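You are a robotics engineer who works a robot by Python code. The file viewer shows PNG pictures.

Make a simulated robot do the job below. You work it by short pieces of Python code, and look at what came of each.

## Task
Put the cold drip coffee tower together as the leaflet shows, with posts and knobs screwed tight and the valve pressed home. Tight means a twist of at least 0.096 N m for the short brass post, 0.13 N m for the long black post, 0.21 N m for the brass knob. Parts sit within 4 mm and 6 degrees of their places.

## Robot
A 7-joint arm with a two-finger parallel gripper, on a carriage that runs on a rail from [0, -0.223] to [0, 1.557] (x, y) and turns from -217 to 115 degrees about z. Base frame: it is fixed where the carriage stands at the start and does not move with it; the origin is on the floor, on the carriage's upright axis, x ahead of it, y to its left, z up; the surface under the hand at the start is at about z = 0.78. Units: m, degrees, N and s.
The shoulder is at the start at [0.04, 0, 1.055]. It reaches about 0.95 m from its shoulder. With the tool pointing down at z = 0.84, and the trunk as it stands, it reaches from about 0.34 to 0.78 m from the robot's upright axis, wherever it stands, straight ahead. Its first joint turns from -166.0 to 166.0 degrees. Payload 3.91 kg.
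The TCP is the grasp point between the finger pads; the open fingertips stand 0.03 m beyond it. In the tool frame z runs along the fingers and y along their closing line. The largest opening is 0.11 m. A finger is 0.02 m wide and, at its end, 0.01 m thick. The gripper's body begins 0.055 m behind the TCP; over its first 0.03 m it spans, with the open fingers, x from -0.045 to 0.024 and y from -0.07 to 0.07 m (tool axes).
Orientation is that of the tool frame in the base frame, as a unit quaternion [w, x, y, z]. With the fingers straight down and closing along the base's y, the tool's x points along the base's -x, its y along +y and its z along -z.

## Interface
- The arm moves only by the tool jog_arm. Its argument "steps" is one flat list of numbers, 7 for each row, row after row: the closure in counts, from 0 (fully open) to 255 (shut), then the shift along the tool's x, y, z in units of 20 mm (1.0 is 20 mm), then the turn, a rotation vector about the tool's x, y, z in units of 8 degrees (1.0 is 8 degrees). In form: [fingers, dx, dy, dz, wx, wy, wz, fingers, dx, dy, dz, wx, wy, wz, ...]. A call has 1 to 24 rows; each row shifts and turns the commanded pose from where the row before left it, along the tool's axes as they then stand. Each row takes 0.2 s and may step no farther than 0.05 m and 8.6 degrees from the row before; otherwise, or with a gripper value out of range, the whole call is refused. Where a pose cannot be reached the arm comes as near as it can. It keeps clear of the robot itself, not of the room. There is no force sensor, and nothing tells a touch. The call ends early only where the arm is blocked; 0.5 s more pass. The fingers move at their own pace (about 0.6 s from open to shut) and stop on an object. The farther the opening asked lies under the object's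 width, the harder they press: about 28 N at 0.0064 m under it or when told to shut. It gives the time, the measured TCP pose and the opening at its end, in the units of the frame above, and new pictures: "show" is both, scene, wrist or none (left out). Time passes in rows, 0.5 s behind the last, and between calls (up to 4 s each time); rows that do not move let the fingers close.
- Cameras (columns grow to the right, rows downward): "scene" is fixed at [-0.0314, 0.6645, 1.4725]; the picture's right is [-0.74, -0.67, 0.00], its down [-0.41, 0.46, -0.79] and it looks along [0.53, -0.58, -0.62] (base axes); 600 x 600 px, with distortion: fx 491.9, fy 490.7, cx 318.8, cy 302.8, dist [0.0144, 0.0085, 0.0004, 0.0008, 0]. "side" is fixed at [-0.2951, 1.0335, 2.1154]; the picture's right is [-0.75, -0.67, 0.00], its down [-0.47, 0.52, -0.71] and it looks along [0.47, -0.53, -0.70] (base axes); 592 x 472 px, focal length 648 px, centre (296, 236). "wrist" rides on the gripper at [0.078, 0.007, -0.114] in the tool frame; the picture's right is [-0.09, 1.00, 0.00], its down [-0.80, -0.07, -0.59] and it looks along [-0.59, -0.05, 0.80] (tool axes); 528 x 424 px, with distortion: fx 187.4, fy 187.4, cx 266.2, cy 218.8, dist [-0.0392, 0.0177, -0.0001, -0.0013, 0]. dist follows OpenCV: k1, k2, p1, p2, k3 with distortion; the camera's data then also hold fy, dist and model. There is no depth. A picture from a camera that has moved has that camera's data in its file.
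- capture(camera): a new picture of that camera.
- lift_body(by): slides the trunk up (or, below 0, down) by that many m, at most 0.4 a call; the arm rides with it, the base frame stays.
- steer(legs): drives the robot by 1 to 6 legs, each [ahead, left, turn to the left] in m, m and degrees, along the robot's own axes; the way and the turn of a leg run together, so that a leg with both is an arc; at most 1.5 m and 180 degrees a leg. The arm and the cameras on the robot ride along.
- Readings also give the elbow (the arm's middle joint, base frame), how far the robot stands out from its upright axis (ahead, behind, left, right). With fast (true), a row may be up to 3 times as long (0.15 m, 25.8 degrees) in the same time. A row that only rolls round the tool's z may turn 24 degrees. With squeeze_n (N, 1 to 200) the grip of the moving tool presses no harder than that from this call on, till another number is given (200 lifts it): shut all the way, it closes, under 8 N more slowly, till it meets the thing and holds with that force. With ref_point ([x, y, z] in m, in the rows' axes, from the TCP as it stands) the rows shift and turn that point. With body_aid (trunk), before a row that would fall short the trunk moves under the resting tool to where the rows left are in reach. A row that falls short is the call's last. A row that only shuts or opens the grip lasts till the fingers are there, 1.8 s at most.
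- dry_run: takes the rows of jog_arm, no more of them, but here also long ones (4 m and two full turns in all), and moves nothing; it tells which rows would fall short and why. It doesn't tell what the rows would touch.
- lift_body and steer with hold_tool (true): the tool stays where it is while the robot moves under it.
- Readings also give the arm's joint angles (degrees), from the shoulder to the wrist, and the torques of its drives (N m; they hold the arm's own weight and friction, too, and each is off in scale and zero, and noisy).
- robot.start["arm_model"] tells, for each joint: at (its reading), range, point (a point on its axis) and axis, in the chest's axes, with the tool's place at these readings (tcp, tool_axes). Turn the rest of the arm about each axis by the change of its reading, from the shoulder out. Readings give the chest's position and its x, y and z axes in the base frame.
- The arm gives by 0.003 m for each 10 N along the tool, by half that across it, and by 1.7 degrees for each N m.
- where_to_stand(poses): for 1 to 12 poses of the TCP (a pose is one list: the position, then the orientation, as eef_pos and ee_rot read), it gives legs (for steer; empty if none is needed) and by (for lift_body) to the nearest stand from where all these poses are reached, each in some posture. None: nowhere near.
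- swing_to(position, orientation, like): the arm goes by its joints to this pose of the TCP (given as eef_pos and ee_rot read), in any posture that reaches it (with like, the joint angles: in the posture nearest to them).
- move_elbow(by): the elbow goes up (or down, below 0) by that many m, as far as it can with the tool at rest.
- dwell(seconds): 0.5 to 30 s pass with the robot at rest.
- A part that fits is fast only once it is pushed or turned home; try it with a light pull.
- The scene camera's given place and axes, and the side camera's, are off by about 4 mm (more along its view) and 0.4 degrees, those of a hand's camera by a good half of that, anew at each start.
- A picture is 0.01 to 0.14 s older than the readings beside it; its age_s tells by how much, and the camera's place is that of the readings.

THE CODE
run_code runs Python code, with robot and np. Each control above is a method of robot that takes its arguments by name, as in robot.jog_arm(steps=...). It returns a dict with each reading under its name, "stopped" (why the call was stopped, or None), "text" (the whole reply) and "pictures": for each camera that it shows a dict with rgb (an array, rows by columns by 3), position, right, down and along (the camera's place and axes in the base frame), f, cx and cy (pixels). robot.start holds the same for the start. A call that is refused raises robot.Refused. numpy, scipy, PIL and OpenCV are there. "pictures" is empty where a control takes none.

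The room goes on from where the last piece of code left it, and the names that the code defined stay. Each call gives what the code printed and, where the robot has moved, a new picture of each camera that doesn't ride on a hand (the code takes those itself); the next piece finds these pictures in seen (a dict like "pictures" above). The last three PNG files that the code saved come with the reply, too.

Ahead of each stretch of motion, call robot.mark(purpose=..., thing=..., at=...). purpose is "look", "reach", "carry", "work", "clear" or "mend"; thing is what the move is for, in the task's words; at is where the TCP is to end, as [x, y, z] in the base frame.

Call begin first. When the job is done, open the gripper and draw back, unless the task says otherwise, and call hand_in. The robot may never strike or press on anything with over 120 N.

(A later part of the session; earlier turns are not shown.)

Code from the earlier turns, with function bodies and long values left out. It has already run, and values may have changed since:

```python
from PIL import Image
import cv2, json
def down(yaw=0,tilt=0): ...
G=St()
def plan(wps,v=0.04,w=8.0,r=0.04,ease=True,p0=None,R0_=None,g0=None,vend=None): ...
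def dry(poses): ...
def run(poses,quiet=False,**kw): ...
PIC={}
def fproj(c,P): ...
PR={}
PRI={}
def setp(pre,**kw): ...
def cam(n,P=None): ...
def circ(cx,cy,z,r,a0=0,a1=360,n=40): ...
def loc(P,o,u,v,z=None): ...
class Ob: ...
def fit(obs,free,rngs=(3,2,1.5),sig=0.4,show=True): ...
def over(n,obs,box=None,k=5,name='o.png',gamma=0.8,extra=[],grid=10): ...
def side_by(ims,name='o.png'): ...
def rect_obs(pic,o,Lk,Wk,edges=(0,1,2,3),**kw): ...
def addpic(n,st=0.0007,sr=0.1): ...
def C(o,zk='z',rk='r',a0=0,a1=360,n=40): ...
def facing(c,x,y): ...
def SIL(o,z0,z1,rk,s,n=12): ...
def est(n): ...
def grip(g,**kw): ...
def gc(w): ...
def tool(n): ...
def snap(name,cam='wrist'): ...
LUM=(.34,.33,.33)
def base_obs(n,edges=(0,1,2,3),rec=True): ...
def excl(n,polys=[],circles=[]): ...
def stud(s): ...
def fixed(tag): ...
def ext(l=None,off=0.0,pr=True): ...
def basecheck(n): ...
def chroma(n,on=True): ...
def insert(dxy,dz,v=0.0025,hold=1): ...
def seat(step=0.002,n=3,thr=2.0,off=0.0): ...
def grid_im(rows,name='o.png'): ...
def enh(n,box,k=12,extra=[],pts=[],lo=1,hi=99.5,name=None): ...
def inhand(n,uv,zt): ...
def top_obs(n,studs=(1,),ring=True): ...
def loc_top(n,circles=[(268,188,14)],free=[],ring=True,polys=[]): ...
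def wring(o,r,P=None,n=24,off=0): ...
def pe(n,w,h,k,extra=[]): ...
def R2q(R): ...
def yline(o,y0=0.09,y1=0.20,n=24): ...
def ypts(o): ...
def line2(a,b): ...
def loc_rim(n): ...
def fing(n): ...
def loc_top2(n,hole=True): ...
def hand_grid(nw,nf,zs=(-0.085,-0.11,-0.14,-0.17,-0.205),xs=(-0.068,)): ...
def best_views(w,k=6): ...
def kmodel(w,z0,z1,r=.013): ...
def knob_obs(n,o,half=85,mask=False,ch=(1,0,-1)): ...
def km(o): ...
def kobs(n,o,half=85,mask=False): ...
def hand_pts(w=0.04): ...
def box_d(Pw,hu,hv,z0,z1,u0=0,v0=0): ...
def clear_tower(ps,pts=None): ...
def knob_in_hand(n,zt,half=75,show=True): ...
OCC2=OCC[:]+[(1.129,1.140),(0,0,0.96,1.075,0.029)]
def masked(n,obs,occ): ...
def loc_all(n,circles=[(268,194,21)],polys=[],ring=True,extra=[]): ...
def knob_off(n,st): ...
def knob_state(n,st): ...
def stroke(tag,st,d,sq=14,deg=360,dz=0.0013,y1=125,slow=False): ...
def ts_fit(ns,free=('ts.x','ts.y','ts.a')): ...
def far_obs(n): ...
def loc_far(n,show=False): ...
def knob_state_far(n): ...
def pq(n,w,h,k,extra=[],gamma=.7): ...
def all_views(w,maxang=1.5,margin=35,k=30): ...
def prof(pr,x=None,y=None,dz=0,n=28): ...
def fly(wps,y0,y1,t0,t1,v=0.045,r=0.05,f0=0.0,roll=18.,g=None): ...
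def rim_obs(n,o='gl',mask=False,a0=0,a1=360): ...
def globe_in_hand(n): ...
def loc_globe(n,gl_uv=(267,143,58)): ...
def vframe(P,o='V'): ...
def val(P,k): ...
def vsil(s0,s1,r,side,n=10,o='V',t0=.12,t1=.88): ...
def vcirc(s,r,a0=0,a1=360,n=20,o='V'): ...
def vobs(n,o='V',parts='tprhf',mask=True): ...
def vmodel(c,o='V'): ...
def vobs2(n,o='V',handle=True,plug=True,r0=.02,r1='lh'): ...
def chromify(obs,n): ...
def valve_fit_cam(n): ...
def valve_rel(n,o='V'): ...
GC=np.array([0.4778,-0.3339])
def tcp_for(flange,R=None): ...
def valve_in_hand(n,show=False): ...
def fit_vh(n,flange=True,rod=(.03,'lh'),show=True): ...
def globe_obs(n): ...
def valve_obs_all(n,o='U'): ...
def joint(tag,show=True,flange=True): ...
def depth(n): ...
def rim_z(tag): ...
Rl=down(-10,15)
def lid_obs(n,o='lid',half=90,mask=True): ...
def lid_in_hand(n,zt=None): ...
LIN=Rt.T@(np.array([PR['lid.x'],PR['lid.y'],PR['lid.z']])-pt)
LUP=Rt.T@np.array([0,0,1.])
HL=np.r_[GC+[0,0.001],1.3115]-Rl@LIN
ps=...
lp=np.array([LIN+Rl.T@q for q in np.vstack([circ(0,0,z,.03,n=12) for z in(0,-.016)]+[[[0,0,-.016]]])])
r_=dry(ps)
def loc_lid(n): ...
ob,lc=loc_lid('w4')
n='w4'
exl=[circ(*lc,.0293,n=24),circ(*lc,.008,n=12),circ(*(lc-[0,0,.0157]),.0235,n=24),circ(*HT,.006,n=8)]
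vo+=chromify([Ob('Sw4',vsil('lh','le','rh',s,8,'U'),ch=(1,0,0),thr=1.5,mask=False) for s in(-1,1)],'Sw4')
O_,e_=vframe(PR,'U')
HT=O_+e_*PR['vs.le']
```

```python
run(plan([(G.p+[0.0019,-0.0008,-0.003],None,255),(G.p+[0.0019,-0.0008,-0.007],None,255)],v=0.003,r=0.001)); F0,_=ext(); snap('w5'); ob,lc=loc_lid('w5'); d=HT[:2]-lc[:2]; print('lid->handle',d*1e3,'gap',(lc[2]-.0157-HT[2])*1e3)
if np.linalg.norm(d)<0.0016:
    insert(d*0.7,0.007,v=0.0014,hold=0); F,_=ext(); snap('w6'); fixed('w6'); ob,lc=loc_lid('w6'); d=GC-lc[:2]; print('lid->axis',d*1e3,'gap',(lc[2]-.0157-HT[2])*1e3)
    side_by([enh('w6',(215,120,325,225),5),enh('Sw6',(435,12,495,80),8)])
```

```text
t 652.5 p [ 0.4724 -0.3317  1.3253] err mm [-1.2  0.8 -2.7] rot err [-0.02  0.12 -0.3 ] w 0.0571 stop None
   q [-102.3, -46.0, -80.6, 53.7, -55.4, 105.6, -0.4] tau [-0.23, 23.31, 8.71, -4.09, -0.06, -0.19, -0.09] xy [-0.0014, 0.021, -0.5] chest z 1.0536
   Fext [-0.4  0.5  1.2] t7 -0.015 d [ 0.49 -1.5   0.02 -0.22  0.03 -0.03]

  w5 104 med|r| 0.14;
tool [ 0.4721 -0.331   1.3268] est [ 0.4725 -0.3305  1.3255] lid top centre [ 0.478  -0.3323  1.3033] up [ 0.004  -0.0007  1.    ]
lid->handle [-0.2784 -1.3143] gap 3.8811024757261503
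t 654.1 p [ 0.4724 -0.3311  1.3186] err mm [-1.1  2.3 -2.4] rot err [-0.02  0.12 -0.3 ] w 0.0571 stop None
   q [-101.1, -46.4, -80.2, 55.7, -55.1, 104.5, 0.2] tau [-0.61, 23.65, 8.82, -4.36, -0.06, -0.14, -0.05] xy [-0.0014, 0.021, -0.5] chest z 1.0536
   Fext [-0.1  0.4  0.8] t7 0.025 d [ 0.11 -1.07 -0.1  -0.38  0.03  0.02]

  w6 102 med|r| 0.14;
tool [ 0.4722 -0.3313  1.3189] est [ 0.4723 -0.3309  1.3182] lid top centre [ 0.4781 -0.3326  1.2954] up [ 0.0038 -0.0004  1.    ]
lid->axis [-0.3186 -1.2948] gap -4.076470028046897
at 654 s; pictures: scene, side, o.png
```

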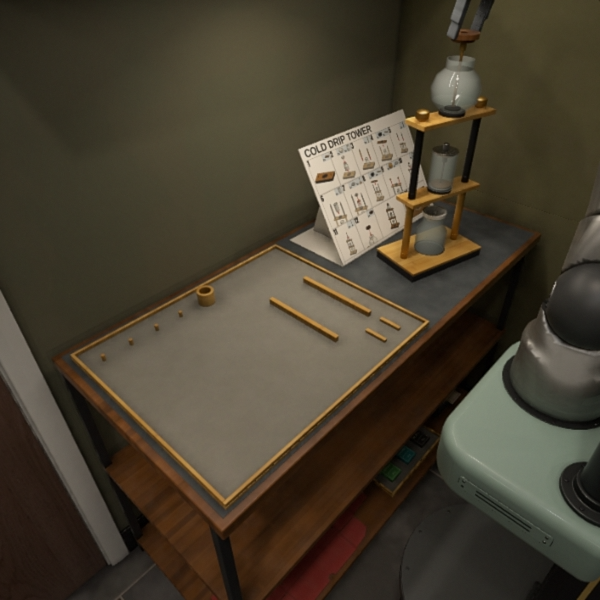

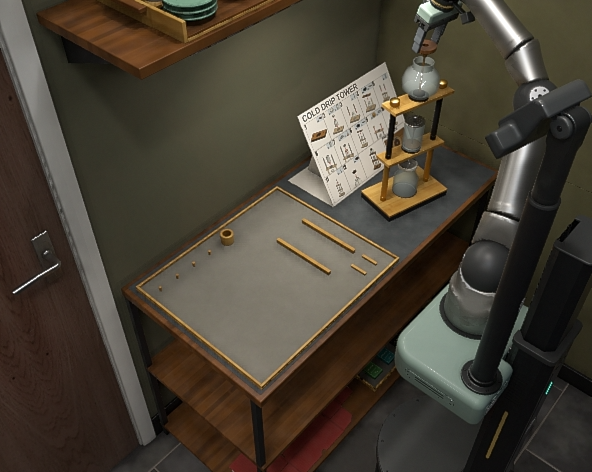

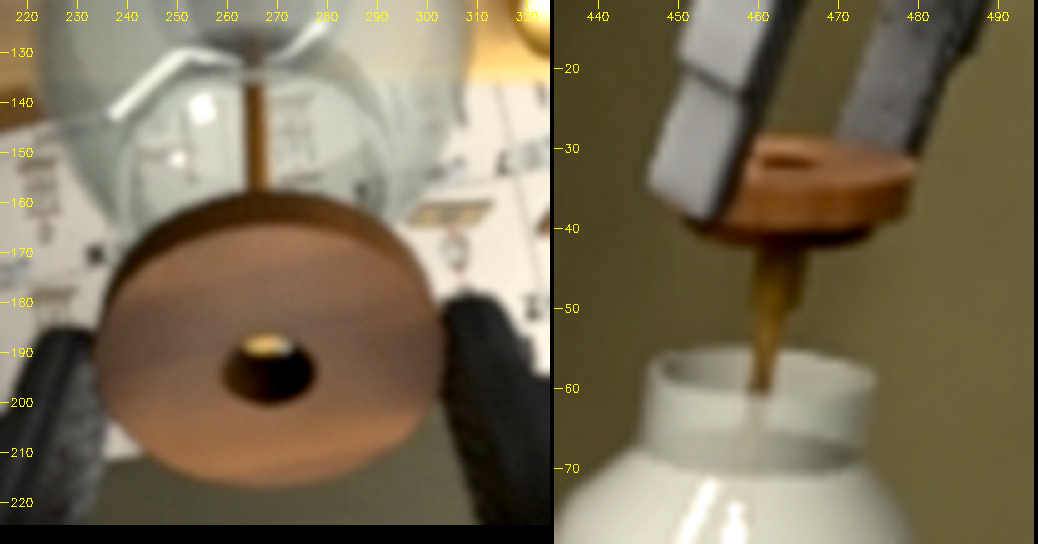

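```python
run(plan([(G.p+[-0.0003,-0.0012,-0.004],None,255),(G.p+[-0.0003,-0.0012,-0.028],None,255)],v=0.005,r=0.002)); F0,_=ext(); snap('w7'); fixed('w7'); ob,lc=loc_lid('w7')
d=GC-lc[:2]; print('lid->axis',d*1e3,'gap to rim',(lc[2]-.0157-1.248)*1e3)
n='w7'; keep=dict(PR); a=facing(cam(n),*GC); chroma(n,False)
addpic('Sw7'); 
go=[Ob('Sw7',SIL('GG',1.232,1.244,'r',s,6),ch=LUM,thr=1,mask=False) for s in(-1,1)]
ro=[Ob(n,C('GG','zn','r',a-60,a+60,16),ch=LUM,thr=.7,mask=False)]
side_by([over(n,ro,box=(215,120,325,225),k=6,name=None,extra=[circ(*GC,1.248,.0278,n=40)]),enh('Sw7',(435,25,490,80),11)])
```

```text
t 655.7 p [ 0.4715 -0.3328  1.2896] err mm [-1.7  1.8 -3.4] rot err [-0.02  0.12 -0.3 ] w 0.0571 stop None
   q [-97.7, -48.9, -78.1, 62.6, -56.1, 101.3, 2.8] tau [-0.33, 23.56, 9.42, -4.61, -0.12, -0.2, -0.01] xy [-0.0014, 0.021, -0.5] chest z 1.0543
   Fext [-0.3  0.8  0.8] t7 0.065 d [ 0.39 -1.01 -0.36 -0.45 -0.01 -0.04]

  w7 101 med|r| 0.16;
tool [ 0.4716 -0.3333  1.2912] est [ 0.4715 -0.3325  1.29  ] lid top centre [ 0.4775 -0.3345  1.2677] up [ 0.0044 -0.0006  1.    ]
lid->axis [0.3008 0.644 ] gap to rim 4.01996208791866
at 656 s; pictures: scene, side, o.png
```

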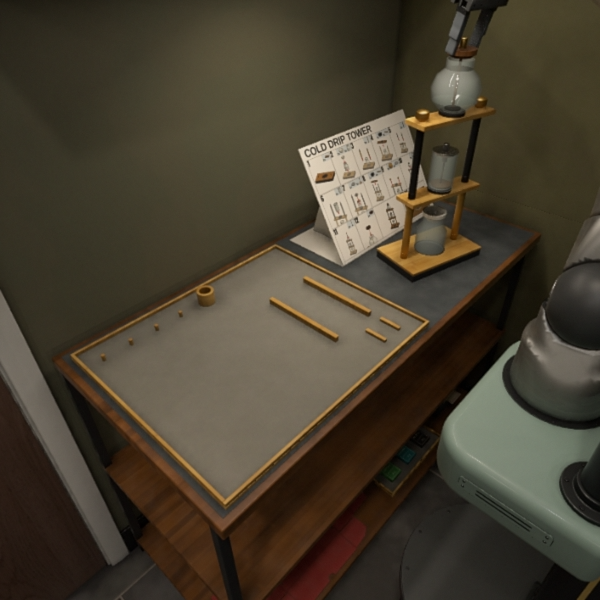

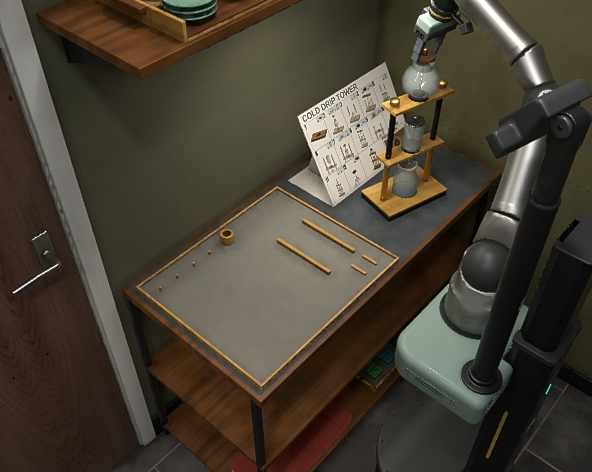

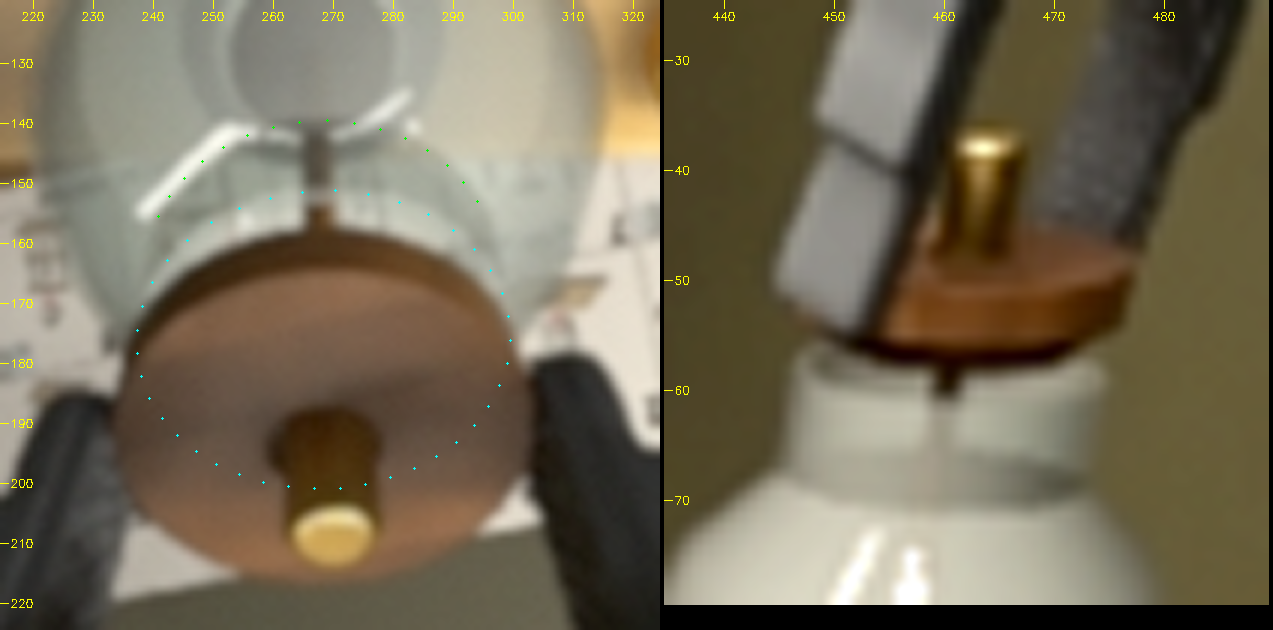

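```python
insert((0.0002,0.0006),0.0062,v=0.0011,hold=0); F,_=ext()
if F[2]<F0[2]+2:
    insert((0,0),0.003,v=0.0015,hold=0); F,_=ext()
    if F[2]<F0[2]+2: print(seat(step=0.0012,n=5,thr=F0[2]+2))
snap('w8'); fixed('w8'); ob,lc=loc_lid('w8'); print('lid->axis',(GC-lc[:2])*1e3,'lid top above rim',(lc[2]-1.248)*1e3); lid_in_hand('w8')
side_by([enh('w8',(215,120,325,225),6),enh('Sw8',(435,25,490,80),11)])
```

```text
t 657.5 p [ 0.4726 -0.3319  1.2835] err mm [-0.8  2.1 -3.3] rot err [-0.02  0.12 -0.3 ] w 0.0571 stop None
   q [-96.8, -49.2, -77.9, 64.3, -56.0, 100.4, 3.5] tau [-0.33, 23.07, 9.72, -4.84, -0.06, -0.18, -0.05] xy [-0.0014, 0.021, -0.5] chest z 1.0543
   Fext [-0.3  0.7  0.8] t7 0.025 d [ 0.39 -1.34 -0.23 -0.59  0.05 -0.02]
t 658.2 p [ 0.4718 -0.3321  1.2824] err mm [-1.6  1.9 -1.4] rot err [-0.02  0.12 -0.3 ] w 0.0571 stop None
   q [-96.6, -49.3, -77.9, 64.8, -56.0, 100.1, 3.6] tau [-0.34, 23.15, 9.5, -4.9, -0.07, -0.17, -0.09] xy [-0.0014, 0.021, -0.5] chest z 1.0543
   Fext [-0.2  0.9  1. ] t7 -0.015 d [ 0.38 -1.24 -0.5  -0.62  0.05 -0.01]
   Fext [0.2 0.7 3.6] t7 0.035 d [ 0.76 -1.81 -1.31  0.25  0.04  0.18]
True

  w8 104 med|r| 0.13;
tool [ 0.4712 -0.3322  1.2825] est [ 0.4714 -0.3315  1.2822] lid top centre [ 0.4771 -0.3335  1.259 ] up [ 0.0032 -0.001   1.    ]
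lid->axis [ 0.7032 -0.3979] lid top above rim 10.951912035859657
lid top centre in hand [ 0.41 -0.06 24.2 ]
at 659 s; pictures: scene, side, o.png
```

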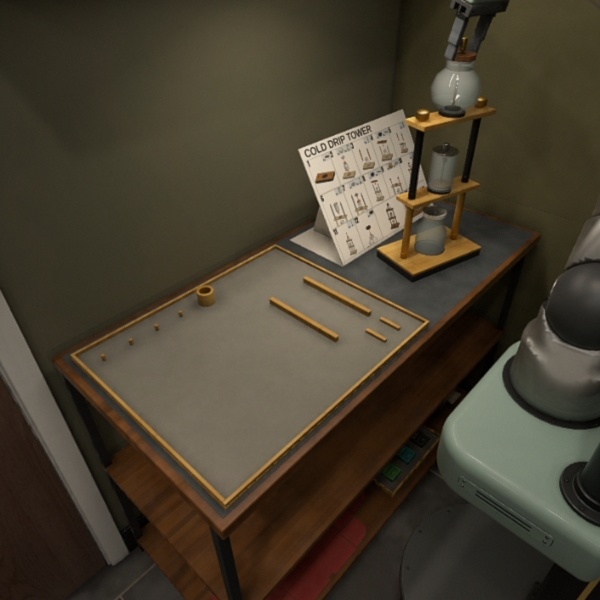

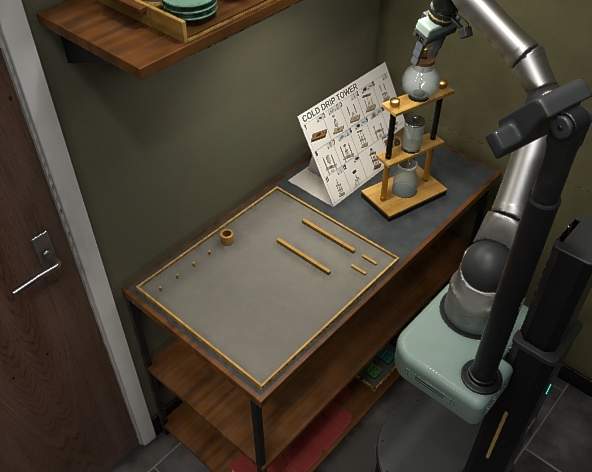

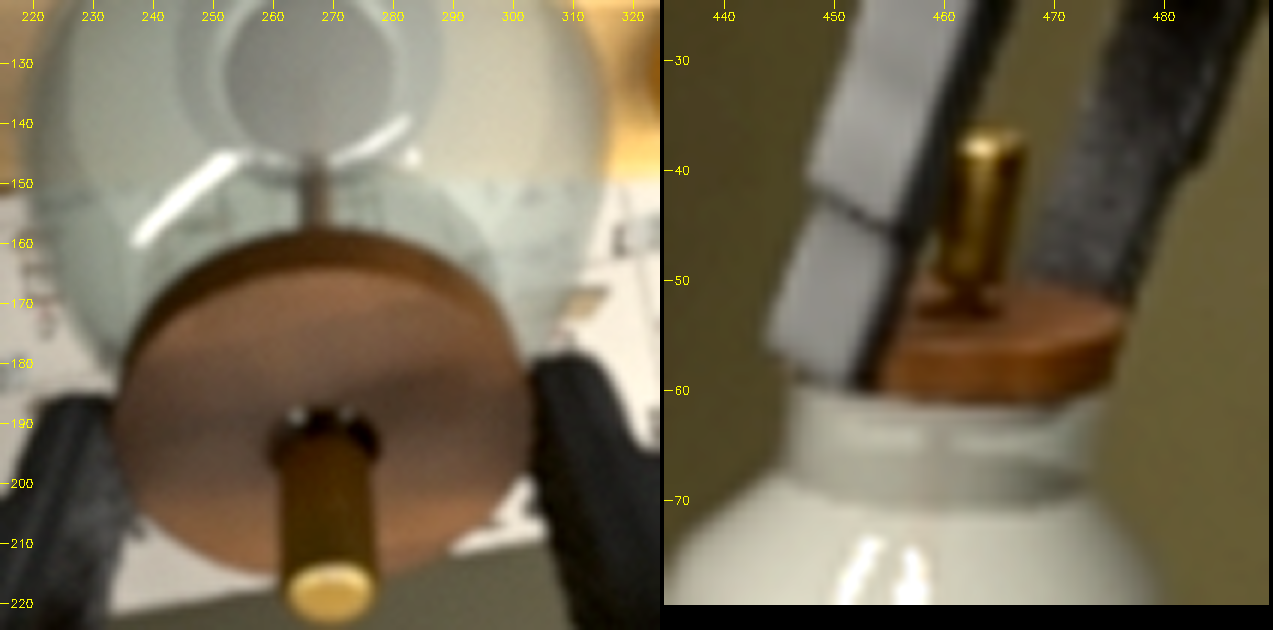

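```python
import inspect
print(G.p, G.R, G.g)
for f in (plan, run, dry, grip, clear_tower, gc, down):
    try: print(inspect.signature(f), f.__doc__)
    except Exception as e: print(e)
p1=G.p-0.06*G.R[:,2]
p2=np.array([0.36,-0.2,1.36])
print(p1)
ps=plan([(p1,G.R,gc(0.075)),(p2,G.R,gc(0.075))])
print(len(ps))
print(clear_tower(ps))
print(dry(ps))
```

```text
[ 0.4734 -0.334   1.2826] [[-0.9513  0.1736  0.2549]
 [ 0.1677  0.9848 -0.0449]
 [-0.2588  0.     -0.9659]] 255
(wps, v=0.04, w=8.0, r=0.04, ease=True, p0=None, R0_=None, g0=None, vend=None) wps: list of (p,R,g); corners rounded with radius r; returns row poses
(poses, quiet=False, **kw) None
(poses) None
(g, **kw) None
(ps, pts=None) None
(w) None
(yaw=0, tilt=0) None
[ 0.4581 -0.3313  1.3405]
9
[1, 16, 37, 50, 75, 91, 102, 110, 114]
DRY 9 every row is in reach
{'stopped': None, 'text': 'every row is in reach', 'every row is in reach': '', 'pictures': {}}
at 659 s; pictures: scene, side
```

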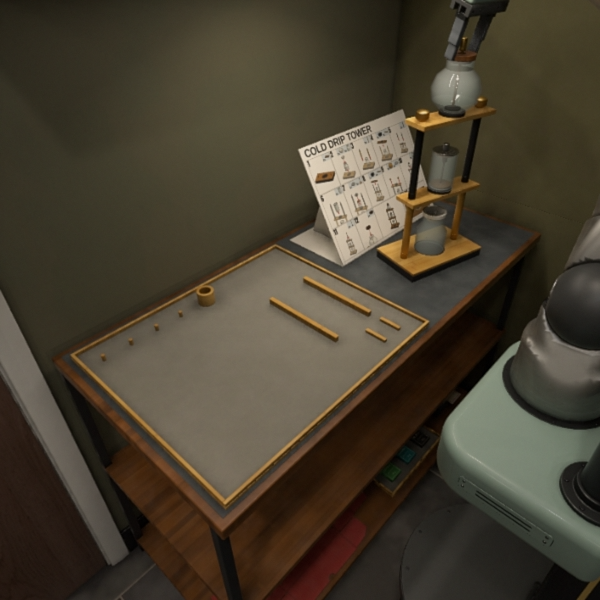

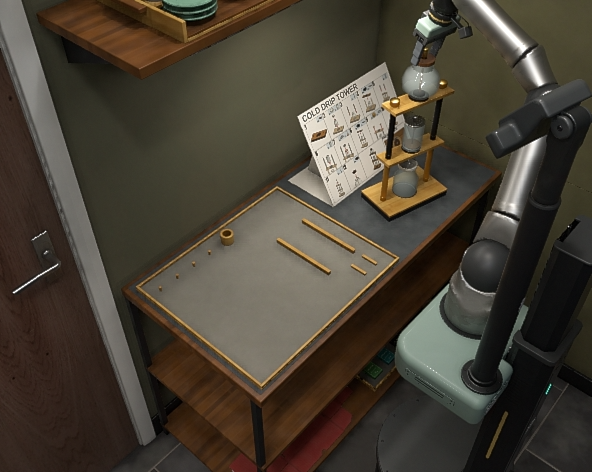

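```python
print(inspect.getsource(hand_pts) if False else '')
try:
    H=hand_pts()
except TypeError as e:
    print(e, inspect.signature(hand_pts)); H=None
if H is not None:
    H=np.array(H); print(H.shape, H.min(0), H.max(0))
    for q in ps:
        p,R=q[0],q[1]
        W=p+H@R.T
        hi=W[W[:,2]>1.5]
        print(np.round(p,3), 'maxx above 1.5:', None if len(hi)==0 else round(hi[:,0].max(),3), 'max z', round(W[:,2].max(),3))
```

```text
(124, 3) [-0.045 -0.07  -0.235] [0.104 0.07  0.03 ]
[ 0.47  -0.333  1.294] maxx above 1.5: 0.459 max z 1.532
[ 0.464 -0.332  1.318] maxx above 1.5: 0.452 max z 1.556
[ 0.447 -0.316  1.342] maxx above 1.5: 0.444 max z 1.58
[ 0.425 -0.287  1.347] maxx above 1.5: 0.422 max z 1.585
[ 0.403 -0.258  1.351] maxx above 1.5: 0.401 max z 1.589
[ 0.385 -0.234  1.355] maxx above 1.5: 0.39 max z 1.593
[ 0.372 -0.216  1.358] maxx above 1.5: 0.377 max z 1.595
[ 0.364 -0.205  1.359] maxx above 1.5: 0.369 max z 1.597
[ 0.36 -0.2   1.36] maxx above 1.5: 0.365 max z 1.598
at 659 s; pictures: none, as the robot has not moved
```

```python
robot.mark(purpose='clear',thing='wooden lid',at=[0.36,-0.2,1.36])
grip(gc(0.075))
ps=plan([(G.p-0.065*G.R[:,2],G.R,gc(0.075)),(np.array([0.36,-0.2,1.36]),G.R,gc(0.075))],r=0.025)
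print(clear_tower(ps))
run(ps)
print(G.p,G.last.get('stopped'))
fixed('end')
enh('Send',(385,15,515,295),4,name='o.png')
```

```text
t 659.5 p [ 0.4698 -0.3325  1.2791] err mm [-3.6  1.5 -3.5] rot err [-0.01  0.12 -0.41] w 0.0752 stop None
   q [-96.4, -49.4, -77.8, 65.2, -56.0, 99.8, 3.8] tau [-0.66, 23.56, 9.5, -4.8, -0.18, -0.12, -0.12] xy [-0.0014, 0.021, -0.5] chest z 1.0542
[14, 30, 41, 51, 75, 91, 102, 110, 114]
t 661.7 p [ 0.3587 -0.1993  1.3578] err mm [-1.3  0.7 -2.2] rot err [-0.02 -0.01 -0.42] w 0.0752 stop None
   q [-71.3, -38.0, -55.3, 82.7, -38.7, 102.2, 14.2] tau [-0.89, 11.76, 7.07, -7.27, -0.04, -0.04, -0.12] xy [-0.0014, 0.021, -0.5] chest z 1.0553
[ 0.36 -0.2   1.36] None
at 662 s; pictures: scene, side, o.png
```

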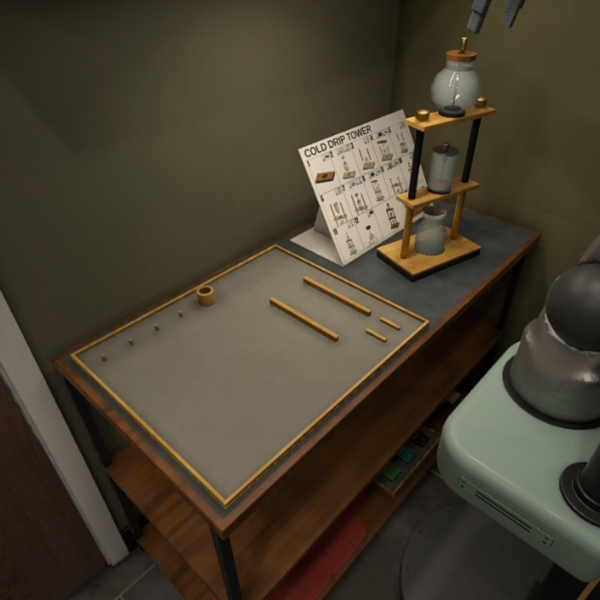

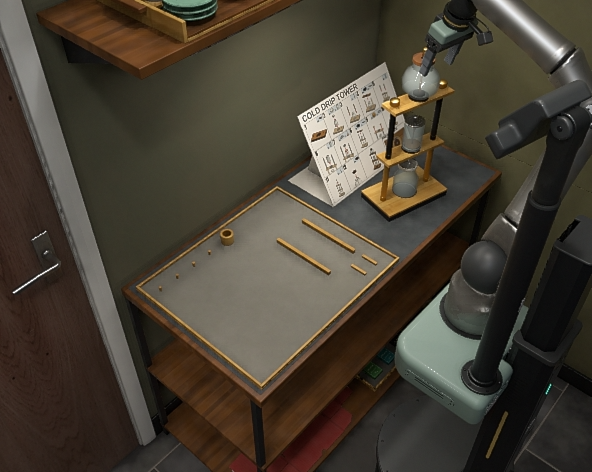

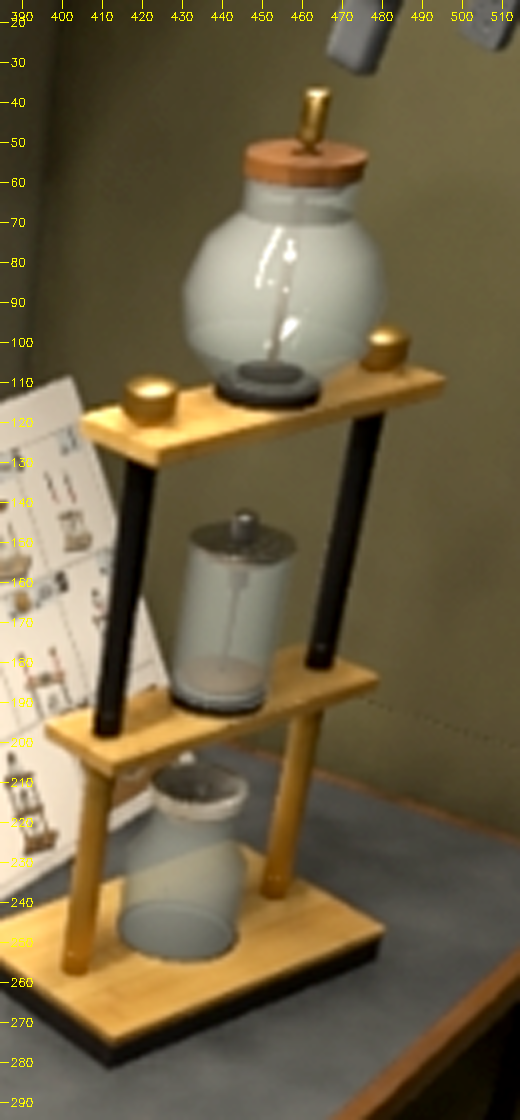

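```python
from PIL import Image
try:
    print(basecheck('end'))
except Exception as e: print('bc',e)
r=robot.capture(camera='wrist')
im=r['pictures']['wrist']['rgb']
Image.fromarray(im.astype('uint8')).resize((1056,848),Image.LANCZOS).save('w.png')
enh('Send',(290,100,435,275),6,name='l.png')
```

```text
end base 477.8 -333.4 -15.59
(477.7878712223907, -333.3646894973561, np.float64(-15.59044619785721))
at 662 s; pictures: w.png, l.png
```

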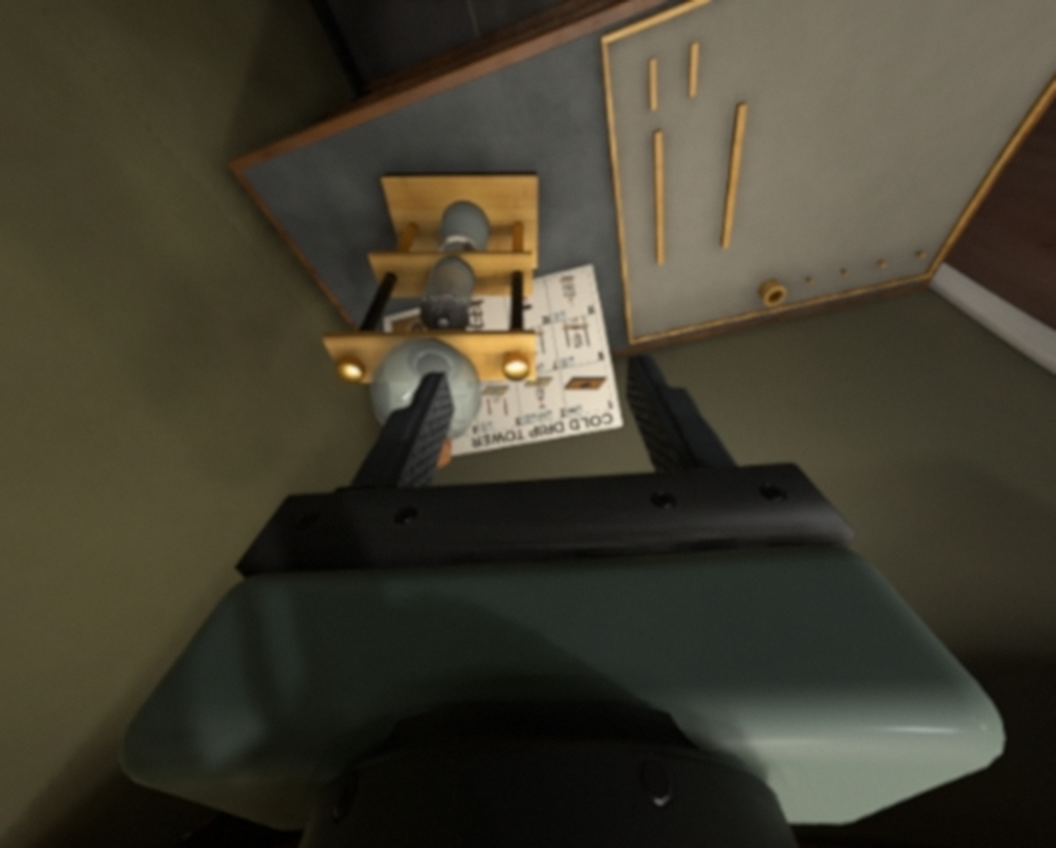

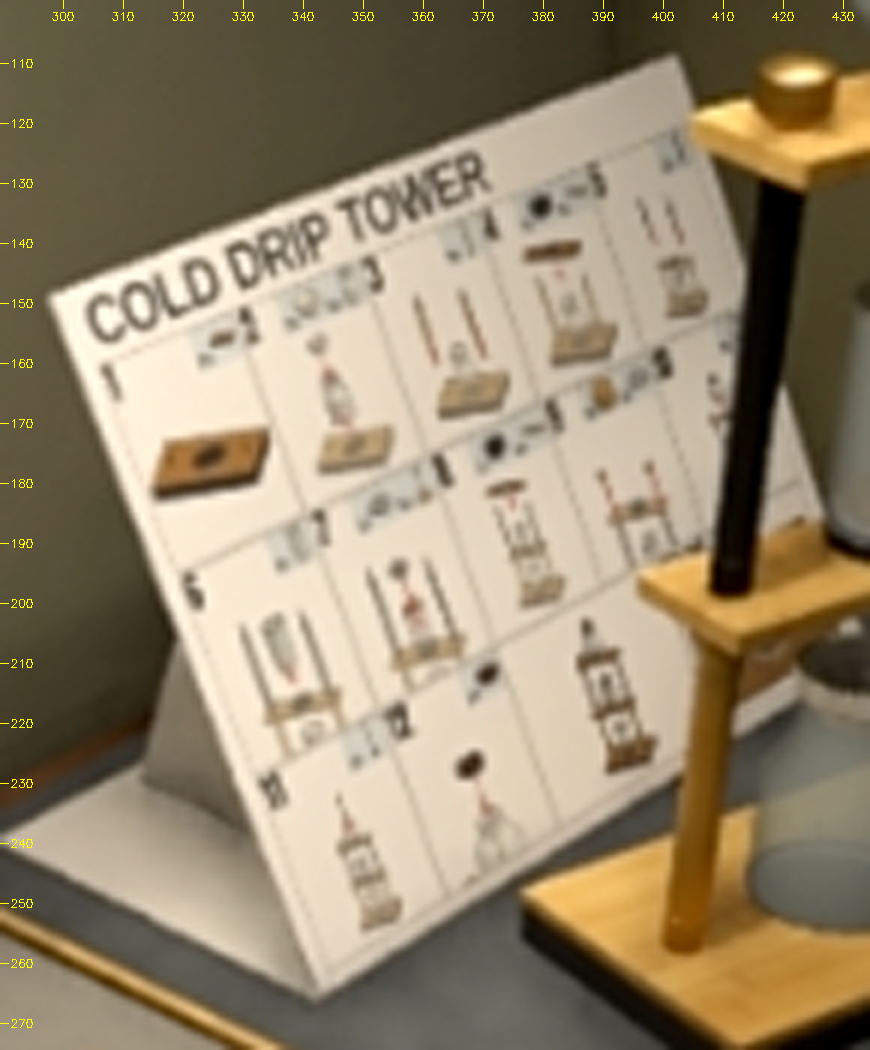

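Request:
hand_in()

```text
Handed in.
```

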